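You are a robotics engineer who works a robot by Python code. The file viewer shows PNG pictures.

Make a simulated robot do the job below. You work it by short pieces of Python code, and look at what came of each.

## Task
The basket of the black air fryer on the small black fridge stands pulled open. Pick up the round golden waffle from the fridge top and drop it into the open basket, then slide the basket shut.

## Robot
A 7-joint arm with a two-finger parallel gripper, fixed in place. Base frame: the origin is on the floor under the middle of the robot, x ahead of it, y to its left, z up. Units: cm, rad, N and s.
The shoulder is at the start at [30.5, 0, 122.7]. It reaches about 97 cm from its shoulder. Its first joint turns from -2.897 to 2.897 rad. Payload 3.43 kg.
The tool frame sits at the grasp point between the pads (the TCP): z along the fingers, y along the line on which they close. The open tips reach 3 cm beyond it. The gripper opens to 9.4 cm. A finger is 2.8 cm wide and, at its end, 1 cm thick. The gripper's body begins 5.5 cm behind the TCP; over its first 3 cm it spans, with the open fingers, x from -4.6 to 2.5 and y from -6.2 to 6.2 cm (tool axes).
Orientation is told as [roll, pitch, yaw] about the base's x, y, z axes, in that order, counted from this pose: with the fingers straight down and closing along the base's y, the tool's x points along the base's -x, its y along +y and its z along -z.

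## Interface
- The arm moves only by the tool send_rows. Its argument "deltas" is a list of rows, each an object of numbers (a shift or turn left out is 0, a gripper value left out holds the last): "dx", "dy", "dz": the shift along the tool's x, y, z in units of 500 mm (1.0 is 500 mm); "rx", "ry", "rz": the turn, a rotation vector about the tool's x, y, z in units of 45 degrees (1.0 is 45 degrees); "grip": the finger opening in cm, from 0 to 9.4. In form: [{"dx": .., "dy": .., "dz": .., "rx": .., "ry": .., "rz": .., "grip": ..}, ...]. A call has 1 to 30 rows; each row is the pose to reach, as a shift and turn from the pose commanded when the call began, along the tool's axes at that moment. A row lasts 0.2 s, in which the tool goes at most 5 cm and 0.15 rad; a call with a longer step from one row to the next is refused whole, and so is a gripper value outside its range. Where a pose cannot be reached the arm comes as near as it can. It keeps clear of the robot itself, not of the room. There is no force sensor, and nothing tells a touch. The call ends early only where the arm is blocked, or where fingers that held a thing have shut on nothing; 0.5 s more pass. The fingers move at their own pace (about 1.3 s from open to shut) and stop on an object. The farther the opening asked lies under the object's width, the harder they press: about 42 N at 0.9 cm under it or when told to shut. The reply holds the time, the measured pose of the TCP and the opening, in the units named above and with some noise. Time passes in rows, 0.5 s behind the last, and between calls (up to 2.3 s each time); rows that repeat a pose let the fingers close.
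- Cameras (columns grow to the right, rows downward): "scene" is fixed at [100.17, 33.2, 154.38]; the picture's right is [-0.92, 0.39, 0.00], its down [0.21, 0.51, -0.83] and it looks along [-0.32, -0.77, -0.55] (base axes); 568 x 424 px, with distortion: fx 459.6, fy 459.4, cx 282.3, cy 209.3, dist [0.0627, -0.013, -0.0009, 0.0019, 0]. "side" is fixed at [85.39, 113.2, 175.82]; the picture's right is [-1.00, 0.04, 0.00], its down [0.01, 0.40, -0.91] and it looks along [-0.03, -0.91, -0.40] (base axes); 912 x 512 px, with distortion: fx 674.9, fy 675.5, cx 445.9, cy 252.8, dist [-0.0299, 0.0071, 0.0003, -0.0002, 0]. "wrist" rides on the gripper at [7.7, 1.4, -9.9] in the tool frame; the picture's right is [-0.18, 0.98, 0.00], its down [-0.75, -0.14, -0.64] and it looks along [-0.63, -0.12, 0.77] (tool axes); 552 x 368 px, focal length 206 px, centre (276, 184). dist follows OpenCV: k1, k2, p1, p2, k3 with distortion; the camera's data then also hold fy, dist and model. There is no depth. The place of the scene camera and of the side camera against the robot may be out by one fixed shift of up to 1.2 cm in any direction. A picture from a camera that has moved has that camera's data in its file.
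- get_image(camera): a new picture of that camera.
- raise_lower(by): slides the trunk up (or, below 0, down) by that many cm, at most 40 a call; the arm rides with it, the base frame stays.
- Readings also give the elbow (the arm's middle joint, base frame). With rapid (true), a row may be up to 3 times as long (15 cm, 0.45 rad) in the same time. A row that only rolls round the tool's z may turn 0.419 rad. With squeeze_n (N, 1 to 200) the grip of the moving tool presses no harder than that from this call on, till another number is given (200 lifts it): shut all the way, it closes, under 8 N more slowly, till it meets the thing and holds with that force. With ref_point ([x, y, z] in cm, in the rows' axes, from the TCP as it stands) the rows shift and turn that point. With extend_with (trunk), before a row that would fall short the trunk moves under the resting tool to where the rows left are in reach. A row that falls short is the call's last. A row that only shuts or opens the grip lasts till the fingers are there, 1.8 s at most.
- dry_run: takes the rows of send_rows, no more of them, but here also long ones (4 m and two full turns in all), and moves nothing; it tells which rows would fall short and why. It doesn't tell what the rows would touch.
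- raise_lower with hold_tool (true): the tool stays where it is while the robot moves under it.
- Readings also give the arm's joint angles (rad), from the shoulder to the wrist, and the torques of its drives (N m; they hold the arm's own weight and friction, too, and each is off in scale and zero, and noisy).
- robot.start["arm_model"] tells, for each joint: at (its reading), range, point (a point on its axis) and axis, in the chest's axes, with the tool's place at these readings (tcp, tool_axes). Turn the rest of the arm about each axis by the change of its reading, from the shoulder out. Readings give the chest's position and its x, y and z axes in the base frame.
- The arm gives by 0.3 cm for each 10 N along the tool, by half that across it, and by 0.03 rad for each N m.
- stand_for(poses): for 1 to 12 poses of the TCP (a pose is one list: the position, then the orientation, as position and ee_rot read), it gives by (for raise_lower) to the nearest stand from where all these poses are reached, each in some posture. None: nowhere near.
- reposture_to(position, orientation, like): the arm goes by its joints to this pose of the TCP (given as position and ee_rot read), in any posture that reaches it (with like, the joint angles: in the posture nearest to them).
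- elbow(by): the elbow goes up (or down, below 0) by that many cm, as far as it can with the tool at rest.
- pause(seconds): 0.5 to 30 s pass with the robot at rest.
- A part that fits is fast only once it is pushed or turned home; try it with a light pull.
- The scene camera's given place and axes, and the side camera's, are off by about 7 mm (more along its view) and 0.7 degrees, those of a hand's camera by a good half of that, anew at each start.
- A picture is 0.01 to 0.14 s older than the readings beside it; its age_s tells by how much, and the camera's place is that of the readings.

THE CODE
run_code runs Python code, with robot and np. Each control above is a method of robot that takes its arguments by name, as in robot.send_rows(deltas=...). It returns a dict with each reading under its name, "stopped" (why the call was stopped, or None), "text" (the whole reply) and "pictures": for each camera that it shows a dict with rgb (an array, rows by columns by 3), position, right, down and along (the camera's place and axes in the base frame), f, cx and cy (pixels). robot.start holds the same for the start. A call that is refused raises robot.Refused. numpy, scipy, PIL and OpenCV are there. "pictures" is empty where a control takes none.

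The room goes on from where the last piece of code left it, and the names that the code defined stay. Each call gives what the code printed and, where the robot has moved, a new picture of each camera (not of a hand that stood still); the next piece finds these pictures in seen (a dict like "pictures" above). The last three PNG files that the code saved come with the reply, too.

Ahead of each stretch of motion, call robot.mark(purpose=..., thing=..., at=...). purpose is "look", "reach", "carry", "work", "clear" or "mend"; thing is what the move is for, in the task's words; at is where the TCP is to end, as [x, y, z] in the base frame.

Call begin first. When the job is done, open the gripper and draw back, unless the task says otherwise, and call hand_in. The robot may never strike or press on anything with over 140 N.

Request:
begin()

```text
The code runs in /workdir/runs/start0.
time_s: 0.0
position: [26.71, -42.71, 132.74]
ee_rot: [0.001, 0.002, 0.001]
grip_width: 9.4
joint angles: [0.682, 2.026, 1.122, 1.831, 0.995, 1.836, 0.443]
joint torques: [0.54, 17.8, -8.52, -4.57, 0.13, -0.27, -0.25]
elbow: [56.01, -25.19, 142.09]
trunk travel left (down, up): [-34.2, 14.8]
chest position: [30.59, -0.21, 122.63]
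chest axes: [[1.0, 0.0, -0.0012], [0.0, 1.0, 0.0007], [0.0012, -0.0007, 1.0]]
at 0 s; pictures: scene, wrist, side
```

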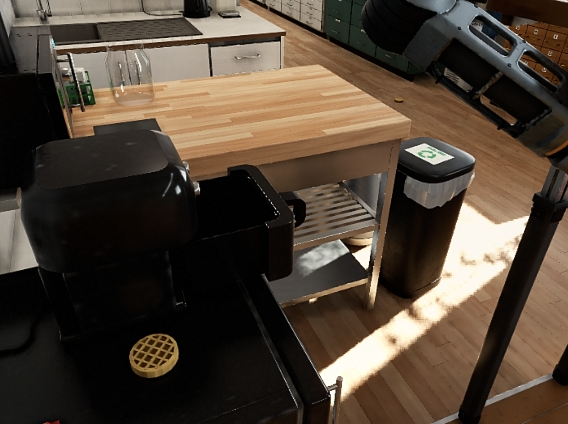

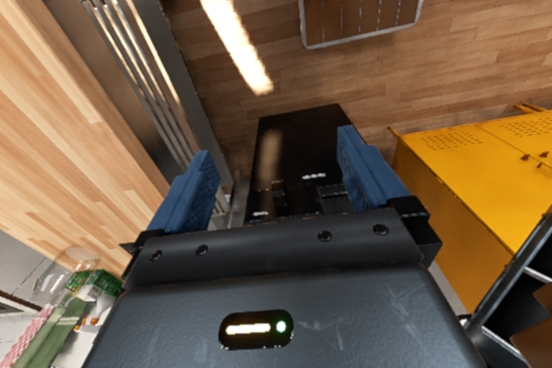

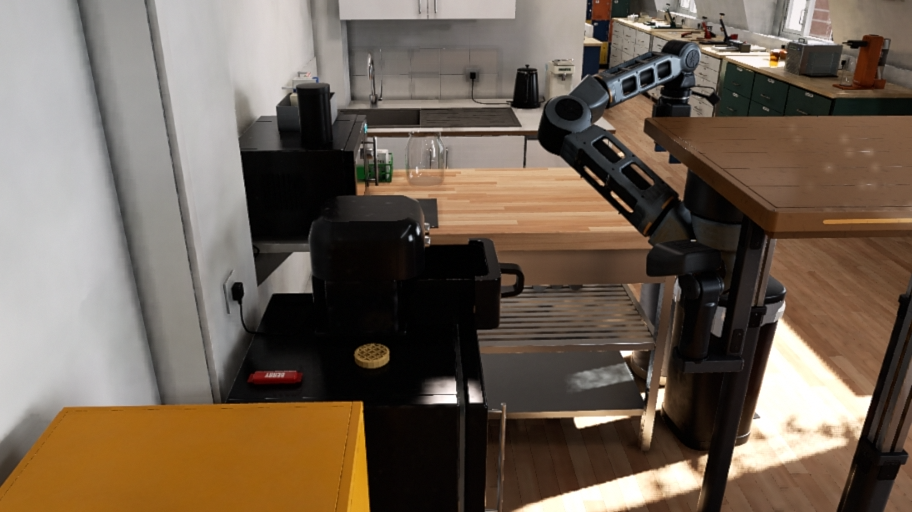

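```python
from PIL import Image
import cv2
S=robot.start
print({k:v for k,v in S.items() if k not in('pictures',)})
for c,p in S['pictures'].items():
    print(c,{k:v for k,v in p.items() if k!='rgb'})
def crop(p,box,sc,name,gam=0.55):
    a=p['rgb'][box[1]:box[3],box[0]:box[2]].astype(float)/255
    a=(a**gam*255).astype(np.uint8)
    a=cv2.resize(a,None,fx=sc,fy=sc,interpolation=cv2.INTER_CUBIC)
    Image.fromarray(a).save(name)
crop(S['pictures']['scene'],(0,110,360,424),3,'a.png')
crop(S['pictures']['side'],(210,170,560,440),3,'b.png')
```

```text
{'stopped': None, 'text': 'time_s: 0.0\nposition: [26.71, -42.71, 132.74]\nee_rot: [0.001, 0.002, 0.001]\ngrip_width: 9.4\njoint angles: [0.682, 2.026, 1.122, 1.831, 0.995, 1.836, 0.443]\njoint torques: [0.54, 17.8, -8.52, -4.57, 0.13, -0.27, -0.25]\nelbow: [56.01, -25.19, 142.09]\ntrunk travel left (down, up): [-34.2, 14.8]\nchest position: [30.59, -0.21, 122.63]\nchest axes: [[1.0, 0.0, -0.0012], [0.0, 1.0, 0.0007], [0.0012, -0.0007, 1.0]]', 'time_s': 0.0, 'position': [26.71, -42.71, 132.74], 'ee_rot': [0.001, 0.002, 0.001], 'grip_width': 9.4, 'joint angles': [0.682, 2.026, 1.122, 1.831, 0.995, 1.836, 0.443], 'joint torques': [0.54, 17.8, -8.52, -4.57, 0.13, -0.27, -0.25], 'elbow': [56.01, -25.19, 142.09], 'trunk travel left (down, up)': [-34.2, 14.8], 'chest position': [30.59, -0.21, 122.63], 'chest axes': [[1.0, 0.0, -0.0012], [0.0, 1.0, 0.0007], [0.0012, -0.0007, 1.0]], 'arm_model': {'at': [0.68207, 2.0265, 1.12225, 1.83085, 0.99519, 1.83661, 0.44384], 'range': [[-2.86234, 2.86234], [-1.46608, 2.16421], [-2.56563, 2.56563], [0.03491, 2.56563], [-2.86234, 2.86234], [-2.00713, 2.00713], [-3.00197, 3.00197]], 'point': [[-0.16, 0.09, 10.12], [-0.15, 0.08, 0.12], [8.26, -6.76, 5.46], [25.1, -24.97, 19.42], [17.05, -32.42,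 24.47], [-4.13, -42.47, 30.84], [-4.12, -42.48, 23.84]], 'axis': [[0.0012, -0.0007, -1.0], [-0.6304, -0.7762, -0.0003], [0.6965, -0.5658, 0.4413], [0.0355, -0.5871, -0.8087], [-0.8717, -0.4139, 0.2623], [0.4293, -0.9032, 0.0014], [0.001, -0.0011, -1.0]], 'slides': [False, False, False, False, False, False, False], 'tcp': [-4.11, -42.49, 10.34], 'tool_axes': [[-1.0, 0.0001, -0.001], [0.0001, 1.0, -0.0011], [0.001, -0.0011, -1.0]]}}
scene {'position': array([100.17,  33.2 , 154.38]), 'right': array([-0.9213,  0.3888,  0.    ]), 'down': array([ 0.2145,  0.5082, -0.8341]), 'along': array([-0.3243, -0.7685, -0.5516]), 'f': 459.6, 'cx': 282.3, 'cy': 209.3, 'fy': 459.4, 'dist': array([ 0.0627, -0.013 , -0.0009,  0.0019,  0.    ]), 'model': 'radial', 'age_s': 0.093}
wrist {'position': array([ 18.94, -41.07, 142.67]), 'right': array([ 0.1839,  0.983 , -0.0013]), 'down': array([ 0.7548, -0.1403,  0.6408]), 'along': array([ 0.6298, -0.1188, -0.7677]), 'f': 205.7, 'cx': 276.0, 'cy': 184.0, 'age_s': 0.049}
side {'position': array([ 85.39, 113.2 , 175.82]), 'right': array([-0.9993,  0.0372,  0.    ]), 'down': array([ 0.015 ,  0.4041, -0.9146]), 'along': array([-0.034 , -0.9139, -0.4044]), 'f': 674.9, 'cx': 445.9, 'cy': 252.8, 'fy': 675.5, 'dist': array([-0.0299,  0.0071,  0.0003, -0.0002,  0.    ]), 'model': 'radial', 'age_s': 0.046}
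at 0 s; pictures: a.png, b.png
```

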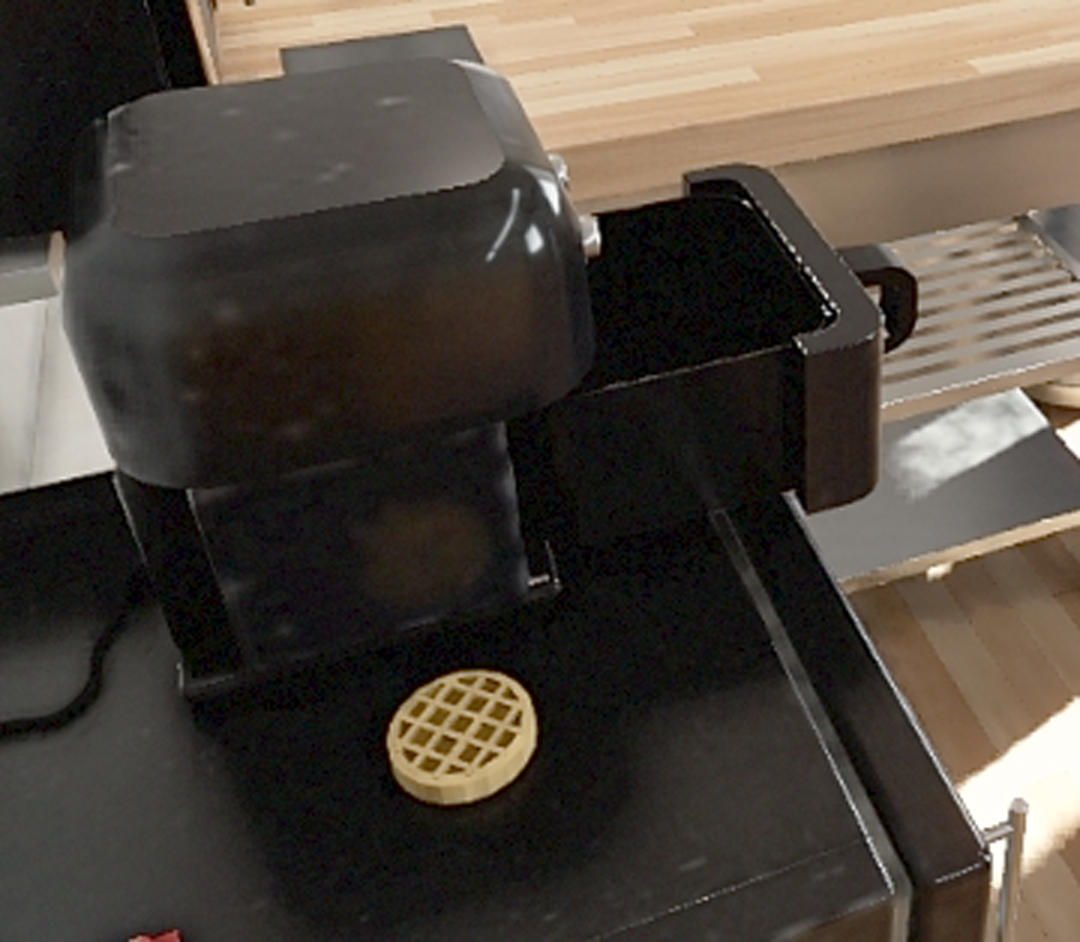

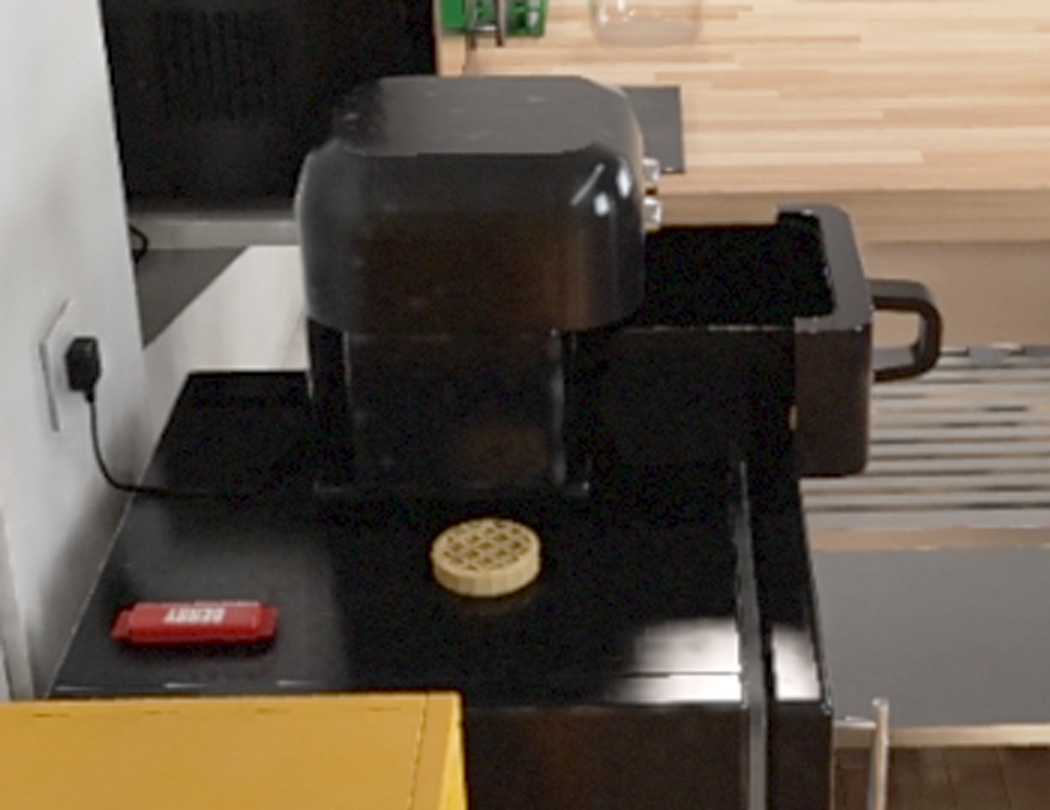

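```python
def avg(cam,n=8):
    ps=[robot.get_image(camera=cam)['pictures'][cam] for _ in range(n)]
    p=dict(ps[-1]); p['rgb']=np.mean([q['rgb'].astype(float) for q in ps],0); return p
A=avg('scene');B=avg('side')
def ray(p,uv):
    K=np.array([[p['f'],0,p['cx']],[0,p.get('fy',p['f']),p['cy']],[0,0,1]])
    d=np.array(p.get('dist',np.zeros(5)),float)
    x=cv2.undistortPoints(np.array([[uv]],float),K,d)[0,0]
    r=x[0]*np.array(p['right'])+x[1]*np.array(p['down'])+np.array(p['along'])
    return np.array(p['position'],float),r/np.linalg.norm(r)
def tri(*obs):
    M=np.zeros((3,3));b=np.zeros(3);rs=[]
    for p,uv in obs:
        o,r=ray(p,uv);P=np.eye(3)-np.outer(r,r);M+=P;b+=P@o;rs.append((o,P))
    X=np.linalg.solve(M,b)
    return X.round(2),[round(float(np.linalg.norm(P@(X-o))),2) for o,P in rs]
def onz(p,uv,z):
    o,r=ray(p,uv);return (o+r*(z-o[2])/r[2]).round(2)
def proj(p,X):
    X=np.atleast_2d(np.array(X,float))-np.array(p['position'])
    c=np.stack([X@np.array(p['right']),X@np.array(p['down']),X@np.array(p['along'])],1)
    K=np.array([[p['f'],0,p['cx']],[0,p.get('fy',p['f']),p['cy']],[0,0,1]])
    return cv2.projectPoints(c,np.zeros(3),np.zeros(3),K,np.array(p.get('dist',np.zeros(5)),float))[0][:,0]
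a=lambda u,v:(A,((u+.5)/3-.5,110+(v+.5)/3-.5))
b=lambda u,v:(B,(210+(u+.5)/3-.5,170+(v+.5)/3-.5))
print('waffle',tri(a(462,726),b(486,545)))
print('front near top back corner',tri(a(805,354),b(797,330)))
print('front far top back',tri(a(686,176),b(779,207)))
print('front near bottom back',tri(a(808,512),b(800,477)))
print('knob near',tri(a(592,235),b(654,211)))
print('knob far',tri(a(560,168),b(652,170)))
print('fridge handle top',tri(a(1018,803),b(881,702)))
print('door corner',tri(a(988,862),b(832,708)))
print('base left',tri(a(187,692),b(316,490)))
print('base right',tri(a(557,587),b(588,490)))
print('handle top',tri(a(895,265),b(920,290)))
crop(A,(170,145,330,295),7,'a.png',.45)
crop(B,(400,215,540,345),8,'b.png',.45)
crop(A,(115,320,195,390),10,'c.png',.8)
```

```text
waffle (array([ 99.03, -26.06,  88.31]), [0.98, 0.98])
front near top back corner (array([ 73.06, -37.22, 101.06]), [0.94, 0.94])
front far top back (array([ 72.38, -66.76,  99.72]), [0.91, 0.91])
front near bottom back (array([ 72.81, -37.31,  86.92]), [1.14, 1.14])
knob near (array([ 84.75, -45.32, 108.56]), [0.93, 0.93])
knob far (array([ 84.65, -55.58, 108.33]), [0.77, 0.77])
fridge handle top (array([ 68.31, -13.46,  81.07]), [1.02, 1.02])
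door corner (array([72.76, -8.98, 83.89]), [1.23, 1.23])
base left (array([113.47, -33.68,  89.49]), [0.84, 0.84])
base right (array([ 91.11, -37.16,  86.44]), [1.07, 1.07])
handle top (array([ 61.21, -48.61,  98.92]), [1.16, 1.16])
at 0 s; pictures: a.png, b.png, c.png
```

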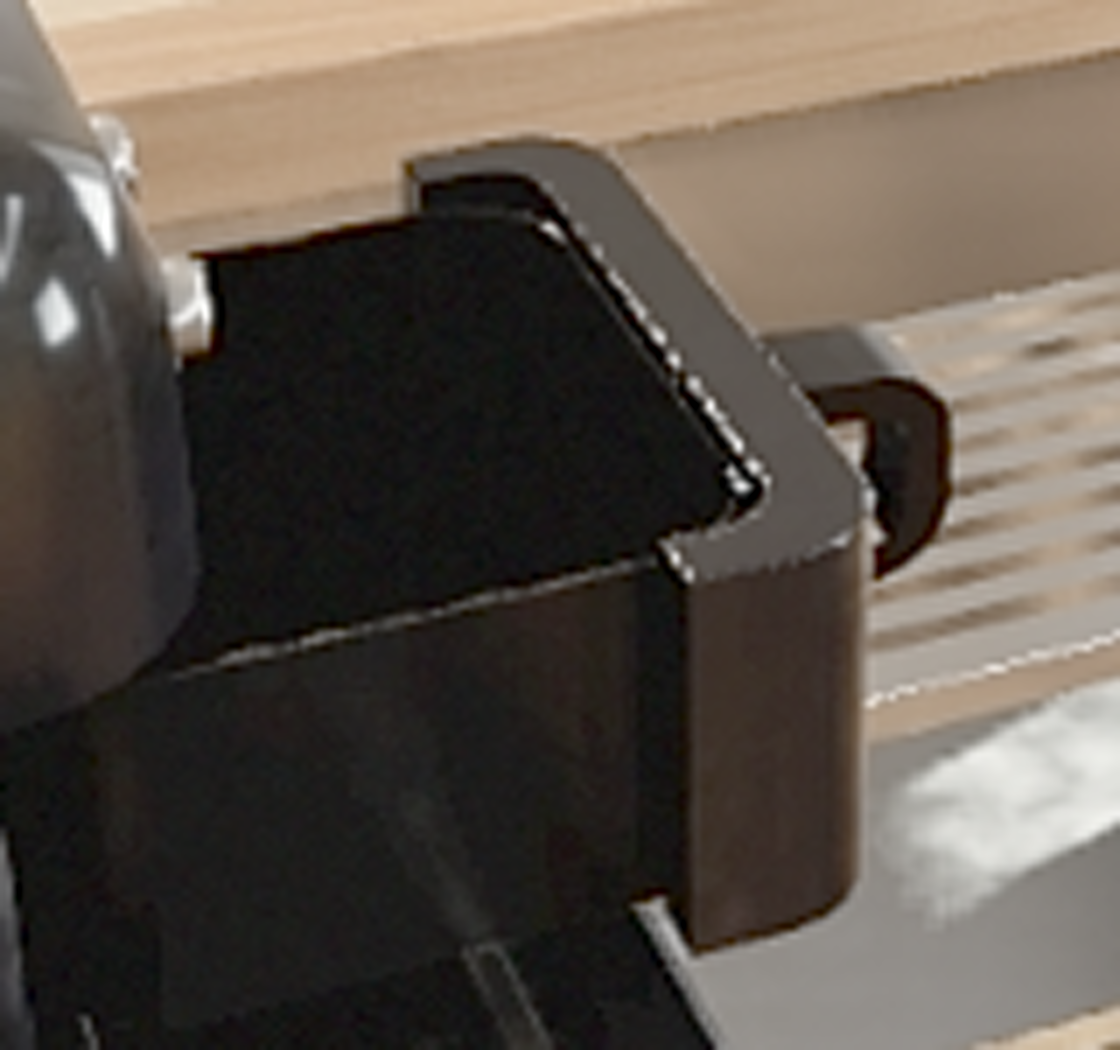

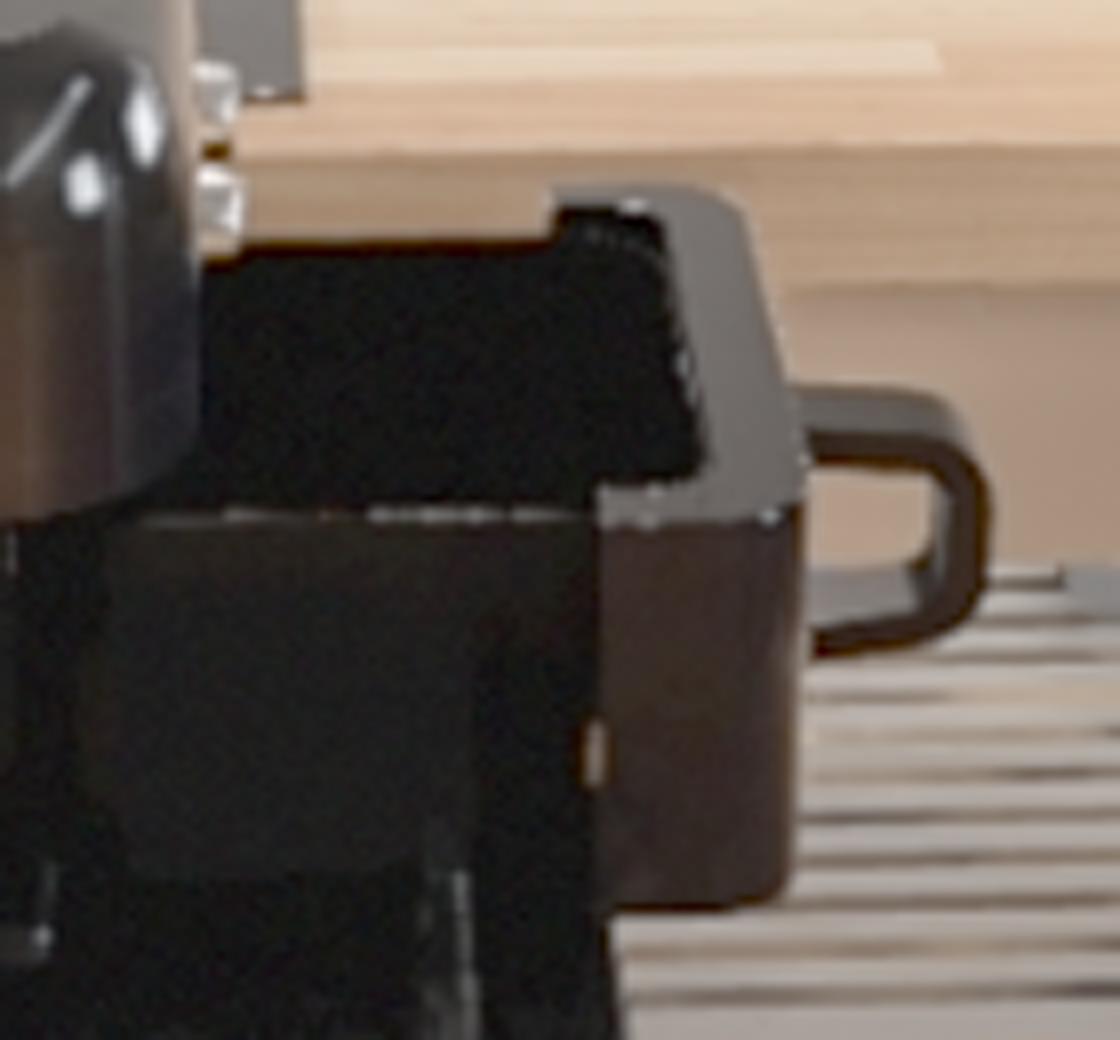

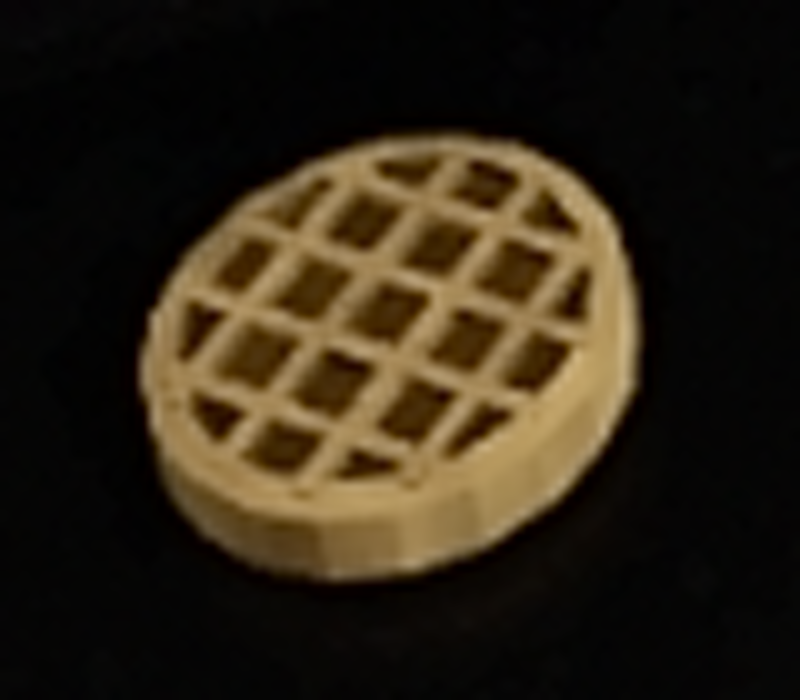

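```python
from scipy.spatial.transform import Rotation as Rot, Slerp
W0=avg('wrist')
crop(W0,(200,80,552,330),3,'a.png',.5)
crop(B,(520,20,800,300),4,'b.png',.6)
crop(B,(345,335,400,380),14,'c.png',.8)
print(proj(W0,[[67,-50,100],[61,-50,98],[99,-26,88],[72.7,-9,84],[68.3,-13.5,81]]))
for pit in (0,-.1,-.2,-.3):
    print(pit,robot.stand_for(poses=[[99,-26,89,0,pit,0],[99,-26,108,0,pit,0],[78,-51,108,0,pit,0],[78,-51,96,0,pit,0]]))
```

```text
[[276.37076939 216.69289906]
 [272.72280271 198.55263723]
 [343.22117525 236.85993203]
 [389.65150241 179.84401253]
 [375.23977759 167.22425076]]
0 {'stopped': None, 'text': 'by: None', 'by': None, 'pictures': {}}
-0.1 {'stopped': None, 'text': 'by: None', 'by': None, 'pictures': {}}
-0.2 {'stopped': None, 'text': 'by: 0.0', 'by': 0.0, 'pictures': {}}
-0.3 {'stopped': None, 'text': 'by: 0.0', 'by': 0.0, 'pictures': {}}
at 0 s; pictures: scene, wrist, side, a.png, b.png, c.png
```

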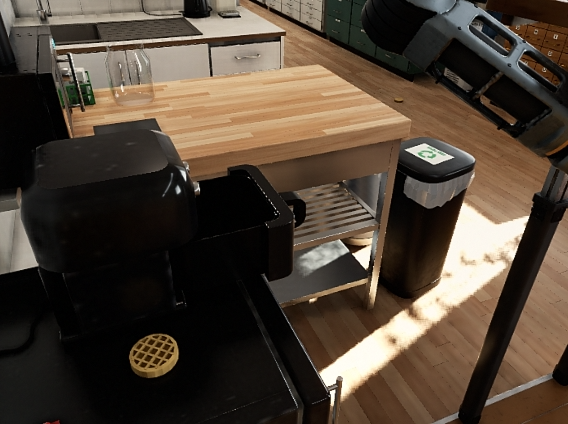

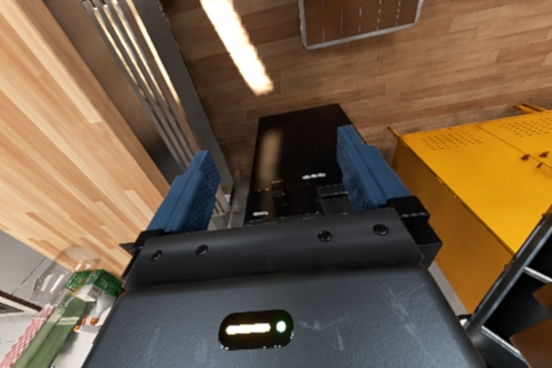

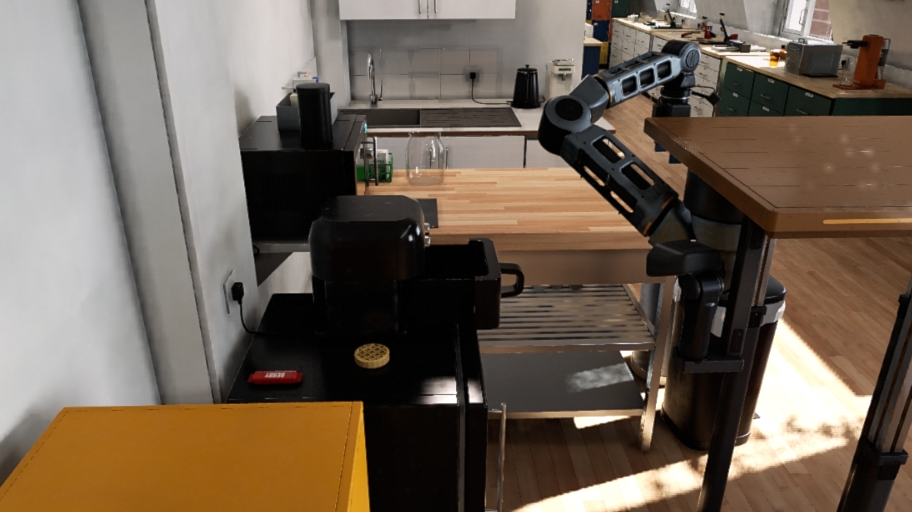

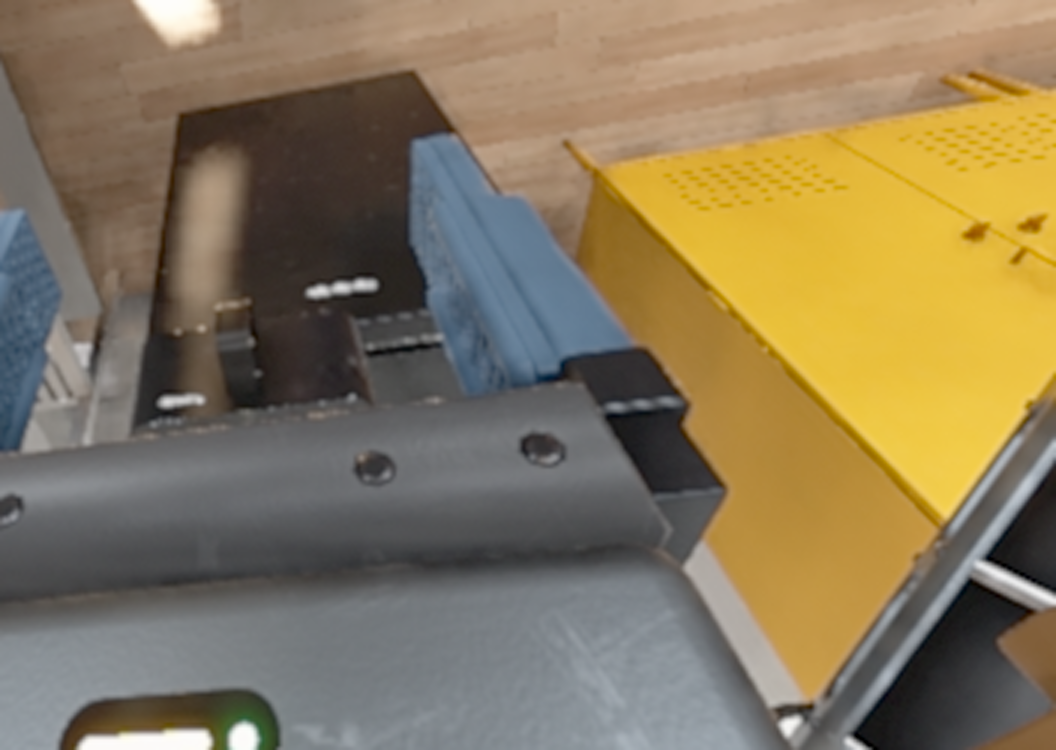

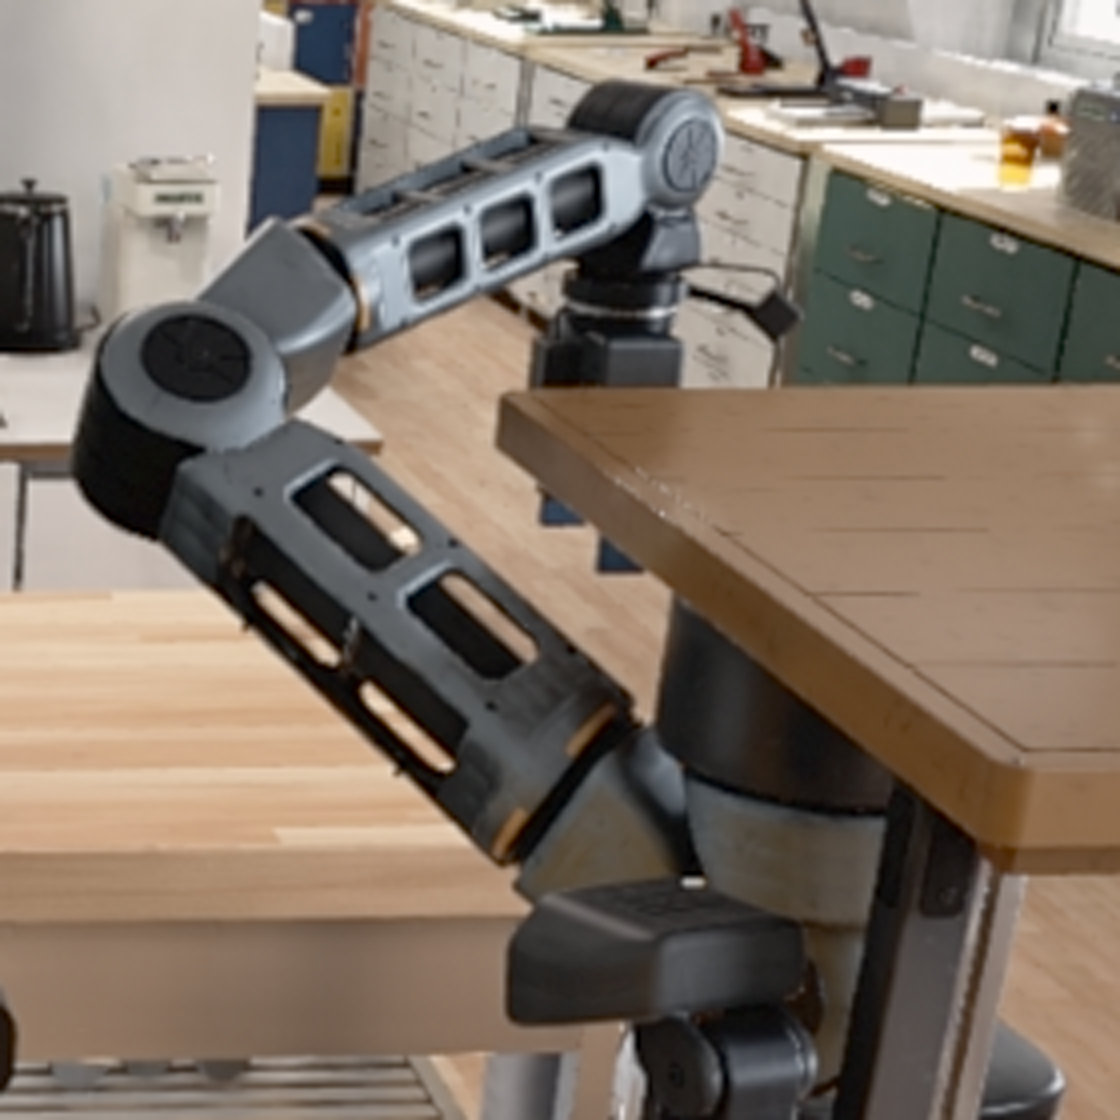

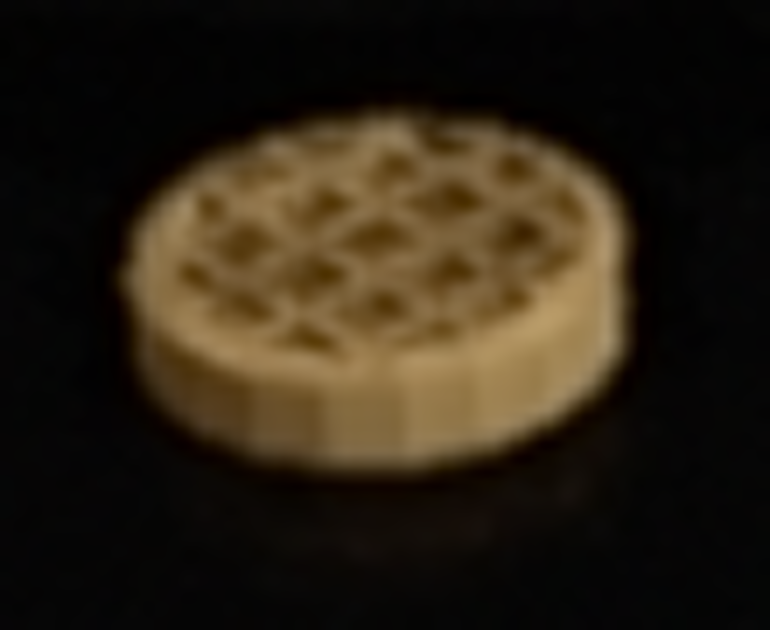

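```python
R0=np.diag([-1.,1,-1])
def Rm(rpy): return Rot.from_euler('xyz',rpy).as_matrix()@R0
cmd={'p':np.array(S['position'],float),'R':Rm(S['ee_rot'])}
def row(p,R,g=None,base=None):
    base=base or cmd
    d=base['R'].T@(np.array(p)-base['p'])/50
    r=Rot.from_matrix(base['R'].T@R).as_rotvec()/(np.pi/4)
    o=dict(dx=d[0],dy=d[1],dz=d[2],rx=r[0],ry=r[1],rz=r[2]);o={k:float(v) for k,v in o.items()}
    if g is not None:o['grip']=float(g)
    return o
from math import comb
def bez(ctrl,rpy,n,ease=True):
    P=np.array([cmd['p']]+[np.array(c,float) for c in ctrl]);m=len(P)-1
    tt=np.linspace(0,1,400)
    C=sum(comb(m,i)*np.outer(tt**i*(1-tt)**(m-i),P[i]) for i in range(m+1))
    L=np.r_[0,np.cumsum(np.linalg.norm(np.diff(C,axis=0),axis=1))]
    sl=Slerp([0,1],Rot.from_matrix([cmd['R'],Rm(rpy)]))
    out=[]
    for k in range(1,n+1):
        t=k/n; s=(0.35*t+0.65*(3*t*t-2*t**3)) if ease else t; s=min(s,1)
        out.append((np.array([np.interp(s*L[-1],L,C[:,j]) for j in range(3)]),sl(s).as_matrix()))
    return out
def dry(path): print(robot.dry_run(deltas=[row(*q) for q in path])['text'])
def go(path,**kw):
    r=robot.send_rows(deltas=[row(*q) for q in path],**kw)
    if r['stopped'] is None: cmd['p'],cmd['R']=np.array(path[-1][0],float),path[-1][1]
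    else: print('STOPPED',r['stopped'])
    print(r['text']);return r
p1=bez([[45,-44,130],[66,-36,120]],[0,-.2,0],14)
dry(p1)
dry(p1+[(np.array([80,-30,110]),Rm([0,-.25,0])),(np.array([96,-26,99]),Rm([0,-.25,0])),(np.array([98.5,-26,89]),Rm([0,-.25,0])),(np.array([99.5,-28,86]),Rm([0,-.25,0]))])
print('cabinet',tri((B,(362,402)),(W0,(200+943/3,80+523/3))))
```

```text
every row is in reach
every row is in reach
cabinet (array([ 94.09,  22.9 , 107.49]), [2.44, 2.44])
at 0 s; pictures: scene, wrist, side
```

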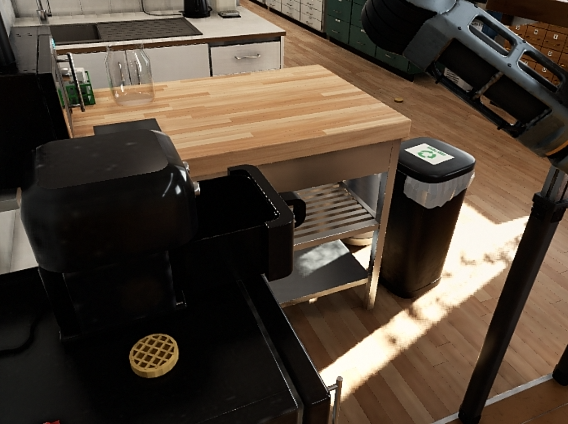

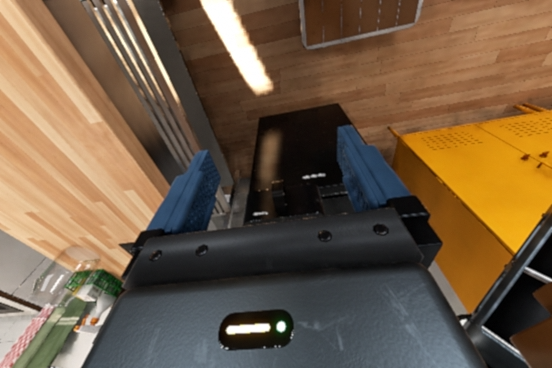

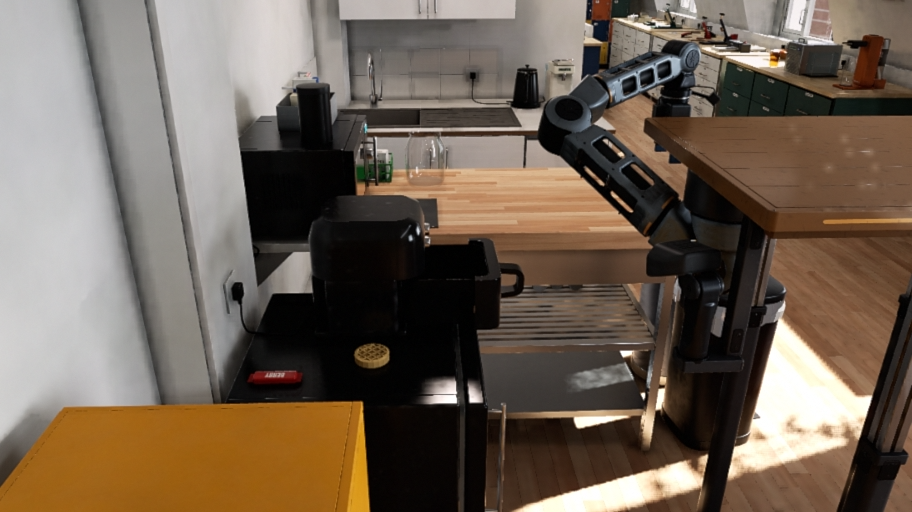

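```python
robot.mark(purpose='reach',thing='round golden waffle',at=[98.5,-26,89.5])
p1=bez([[48,-42,130],[67,-36,119]],[0,-.2,0],14)
r=go(p1)
W1=avg('wrist');A1=avg('scene');B1=avg('side');r1=r
crop(W1,(120,30,460,260),4,'a.png',.5)
```

```text
time_s: 3.9
position: [66.72, -35.8, 119.2]
ee_rot: [0.0, -0.199, 0.003]
grip_width: 9.4
joint angles: [-0.077, 1.834, 1.347, 1.895, 1.443, 1.747, 1.3]
joint torques: [0.18, 20.82, -10.1, -2.76, 0.31, -0.12, -0.27]
elbow: [69.35, -1.0, 133.71]
joints allow a turn about the tool's z of: [1.571, -3.665]
trunk travel left (down, up): [-34.2, 14.8]
chest position: [30.66, 0.02, 122.57]
chest axes: [[1.0, 0.0001, -0.0016], [-0.0001, 1.0, 0.0002], [0.0016, -0.0002, 1.0]]
at 4 s; pictures: scene, wrist, side, a.png
```

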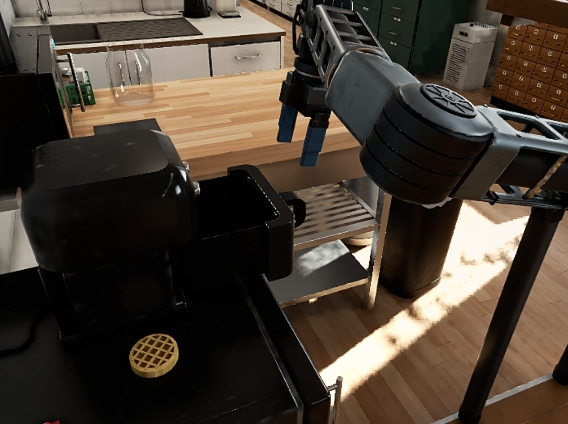

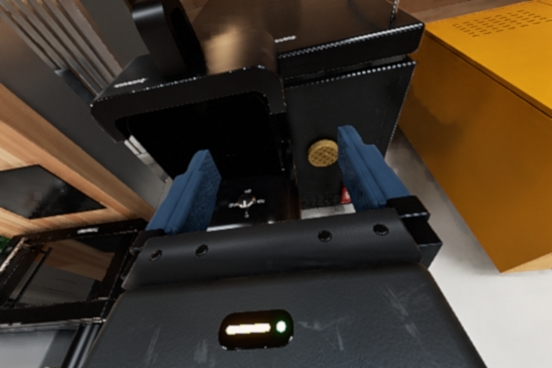

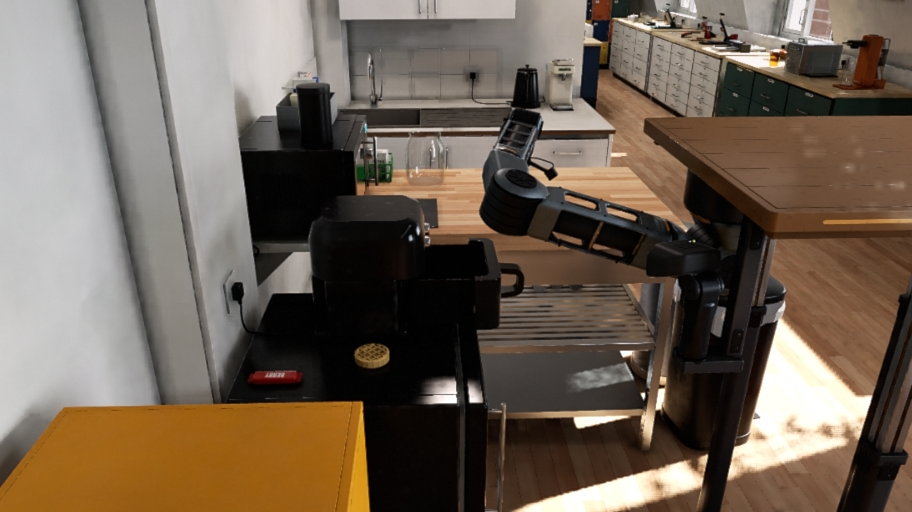

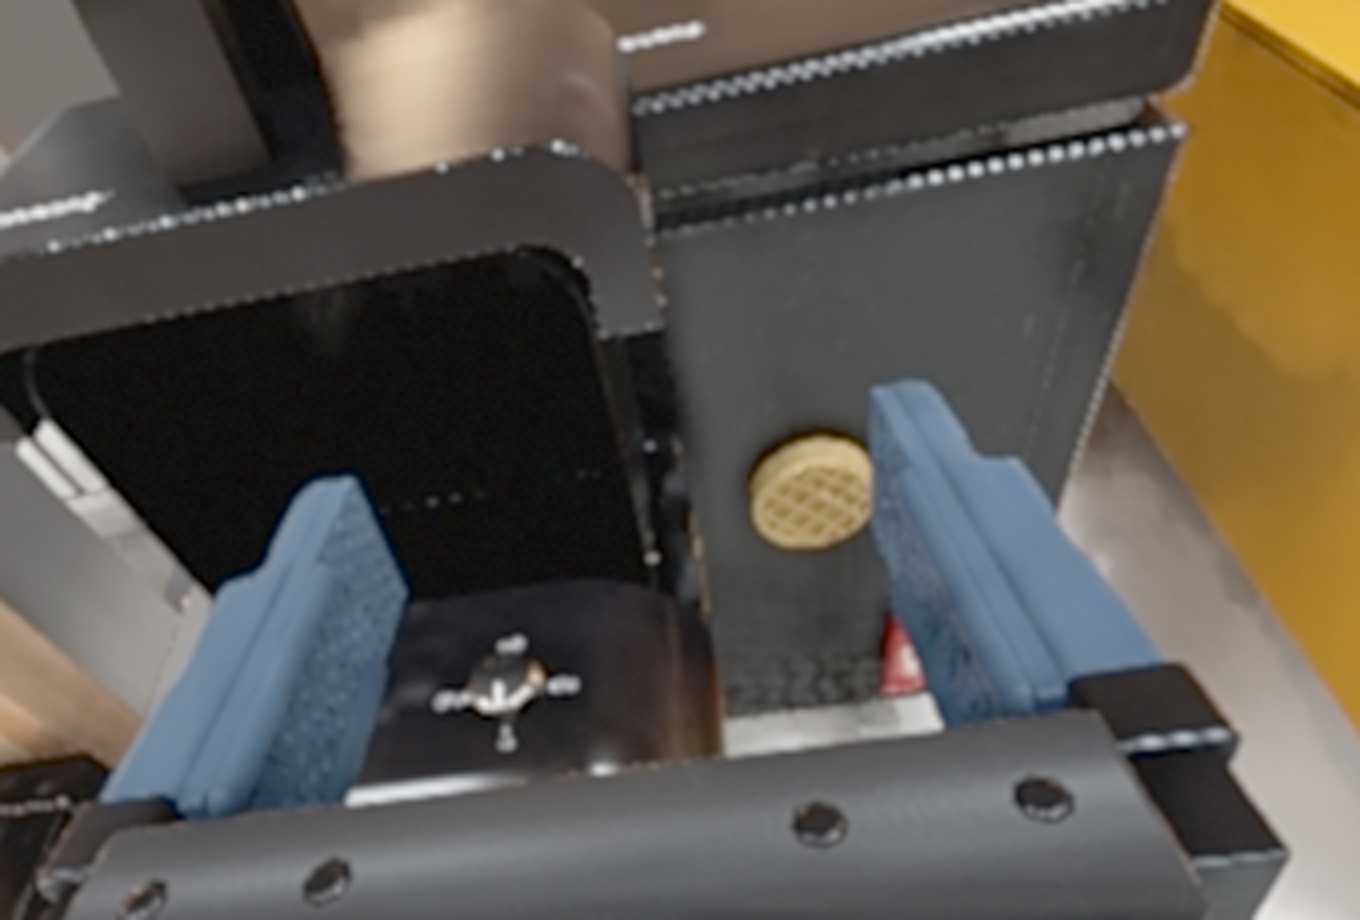

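```python
def mk(p,x0,y0,sc): return lambda u,v:(p,(x0+(u+.5)/sc-.5,y0+(v+.5)/sc-.5))
w=mk(W1,120,30,4);a7=mk(A,170,145,7);b8=mk(B,400,215,8);a10=mk(A,115,320,10);b14=mk(B,345,335,14)
print('waffle',tri(w(815,503),a10(385,318)),tri(w(815,503),b14(378,243)))
print('near corner',tri(w(662,330),a7(690,583)),tri(w(662,330),b8(602,525)))
print('far corner',tri(w(-2,445),a7(403,163)),tri(w(-2,445),b8(553,190)))
print('knob',tri(w(500,685),a(598,235)),tri(w(500,685),b(660,211)))
crop(W1,(70,0,310,190),5,'a.png',.45)
crop(A1,(260,60,360,180),8,'b.png',.6)
Rr=Rm(r['ee_rot']);pp=np.array(r['position'])
tips=np.array([[x,y,3] for y in(-4.7,4.7,5.7) for x in(-1.4,1.4)])@Rr.T+pp
print((proj(A1,tips)-[260,60]+.5)*8-.5)
print((proj(W1,tips)-[120,30]+.5)*4-.5)
print({k:v for k,v in W1.items() if k!='rgb'})
print(robot.get_image(camera='wrist')['text'])
```

```text
waffle (array([ 99.61, -27.1 ,  86.03]), [0.71, 0.71]) (array([ 97.92, -27.09,  87.46]), [0.42, 0.42])
near corner (array([ 74.04, -35.04, 101.49]), [0.37, 0.37]) (array([ 72.8 , -34.77, 102.9 ]), [0.0, 0.0])
far corner (array([ 74.13, -61.84, 101.16]), [0.59, 0.59]) (array([ 72.46, -58.91, 103.64]), [0.35, 0.35])
knob (array([ 85.01, -43.96, 108.06]), [0.39, 0.39]) (array([ 83.36, -43.34, 109.54]), [0.62, 0.62])
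[[196.38187982 667.55516728]
 [300.81084622 669.20106894]
 [365.90081024 838.38215076]
 [477.11230072 837.61683607]
 [385.74113462 858.35091427]
 [497.72698541 857.28092942]]
[[391.42232216 584.76215051]
 [333.88571944 461.95759275]
 [872.93704695 510.8267567 ]
 [873.84258594 368.07947443]
 [928.36928335 502.31527404]
 [936.62784952 357.16348693]]
{'position': array([ 57.31, -34.09, 127.45]), 'right': array([0.1783, 0.9833, 0.0356]), 'down': array([ 0.6112, -0.1391,  0.7791]), 'along': array([ 0.7711, -0.1171, -0.6258]), 'f': 205.7, 'cx': 276.0, 'cy': 184.0, 'age_s': 0.05}
taken
at 4 s; pictures: a.png, b.png
```

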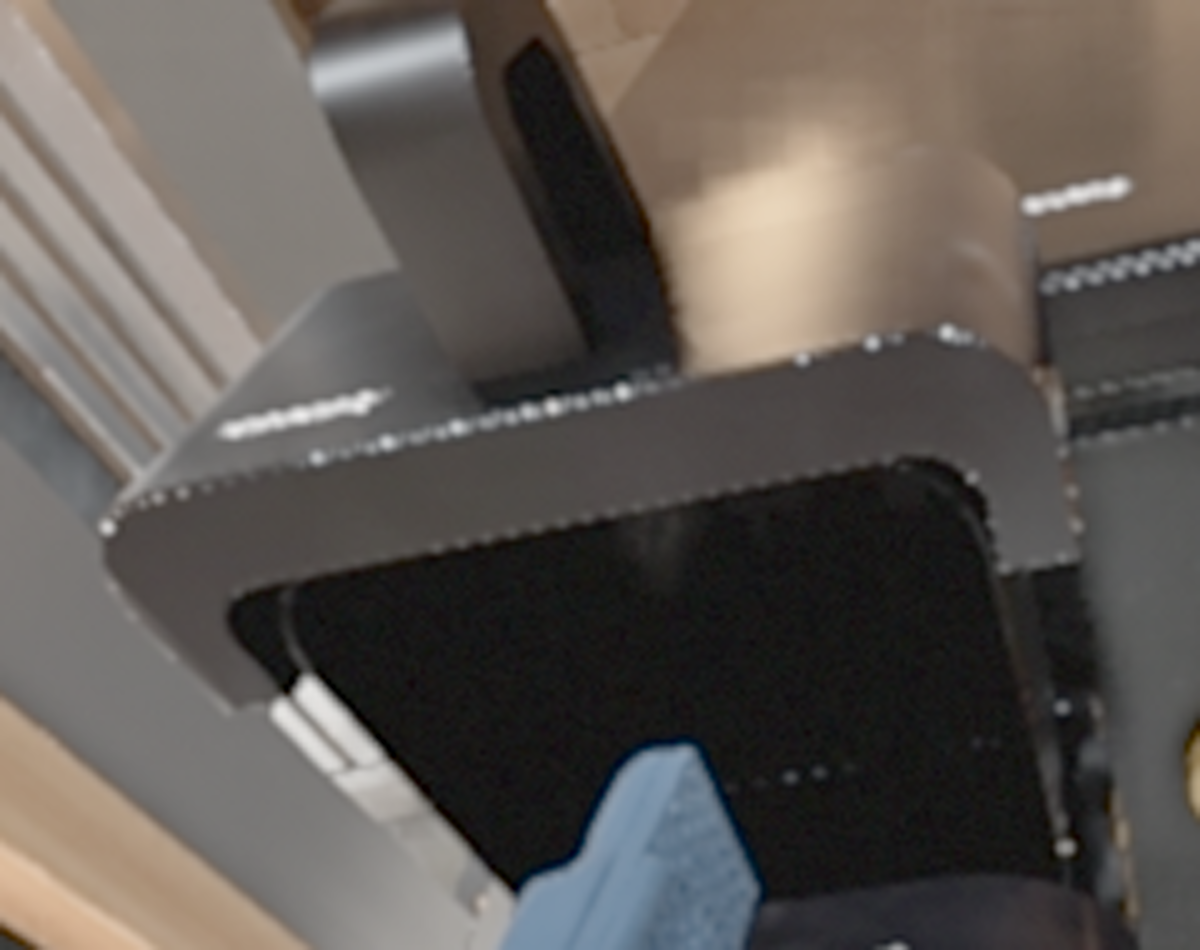

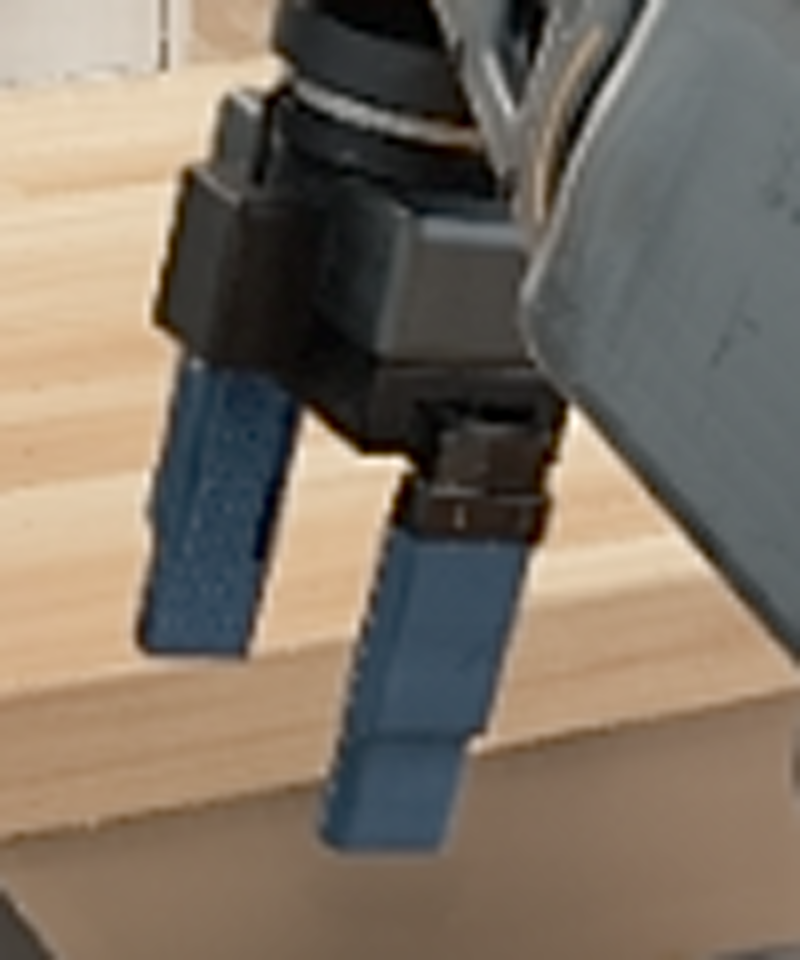

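```python
p2=bez([[80,-27,114],[92.5,-25.5,109],[95.3,-26,98]],[0,-.22,0],14)
print([q[0].round(1) for q in p2])
r=go(p2)
W2=avg('wrist');A2=avg('scene');B2=avg('side');r2=r
crop(W2,(170,60,410,240),5,'a.png',.7)
crop(A2,(90,180,250,390),5,'b.png',.55)
crop(B2,(320,230,460,380),7,'c.png',.55)
```

```text
[array([ 68.1, -35.3, 118.6]), array([ 69.6, -34.3, 118. ]), array([ 71.7, -33. , 117.2]), array([ 74.2, -31.7, 116.2]), array([ 77. , -30.4, 115. ]), array([ 79.9, -29.1, 113.6]), array([ 83. , -28. , 111.9]), array([ 86. , -27.2, 110.1]), array([ 88.8, -26.5, 108. ]), array([ 91.1, -26.1, 105.7]), array([ 92.9, -26. , 103.3]), array([ 94.2, -25.9, 101.1]), array([ 94.9, -26. ,  99.3]), array([ 95.3, -26. ,  98. ])]
time_s: 7.1
position: [95.33, -25.96, 98.17]
ee_rot: [-0.006, -0.223, 0.002]
grip_width: 9.4
joint angles: [-0.195, 1.517, 1.613, 1.283, 1.81, 1.408, 2.026]
joint torques: [0.33, 27.55, -9.87, 0.22, 0.46, -0.45, -0.33]
elbow: [70.5, 3.94, 120.74]
joints allow a turn about the tool's z of: [0.873, -5.411]
trunk travel left (down, up): [-34.2, 14.8]
chest position: [30.84, 0.02, 122.77]
chest axes: [[1.0, 0.0, -0.0018], [0.0, 1.0, 0.0], [0.0018, 0.0, 1.0]]
at 7 s; pictures: scene, wrist, side, a.png, b.png, c.png
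```

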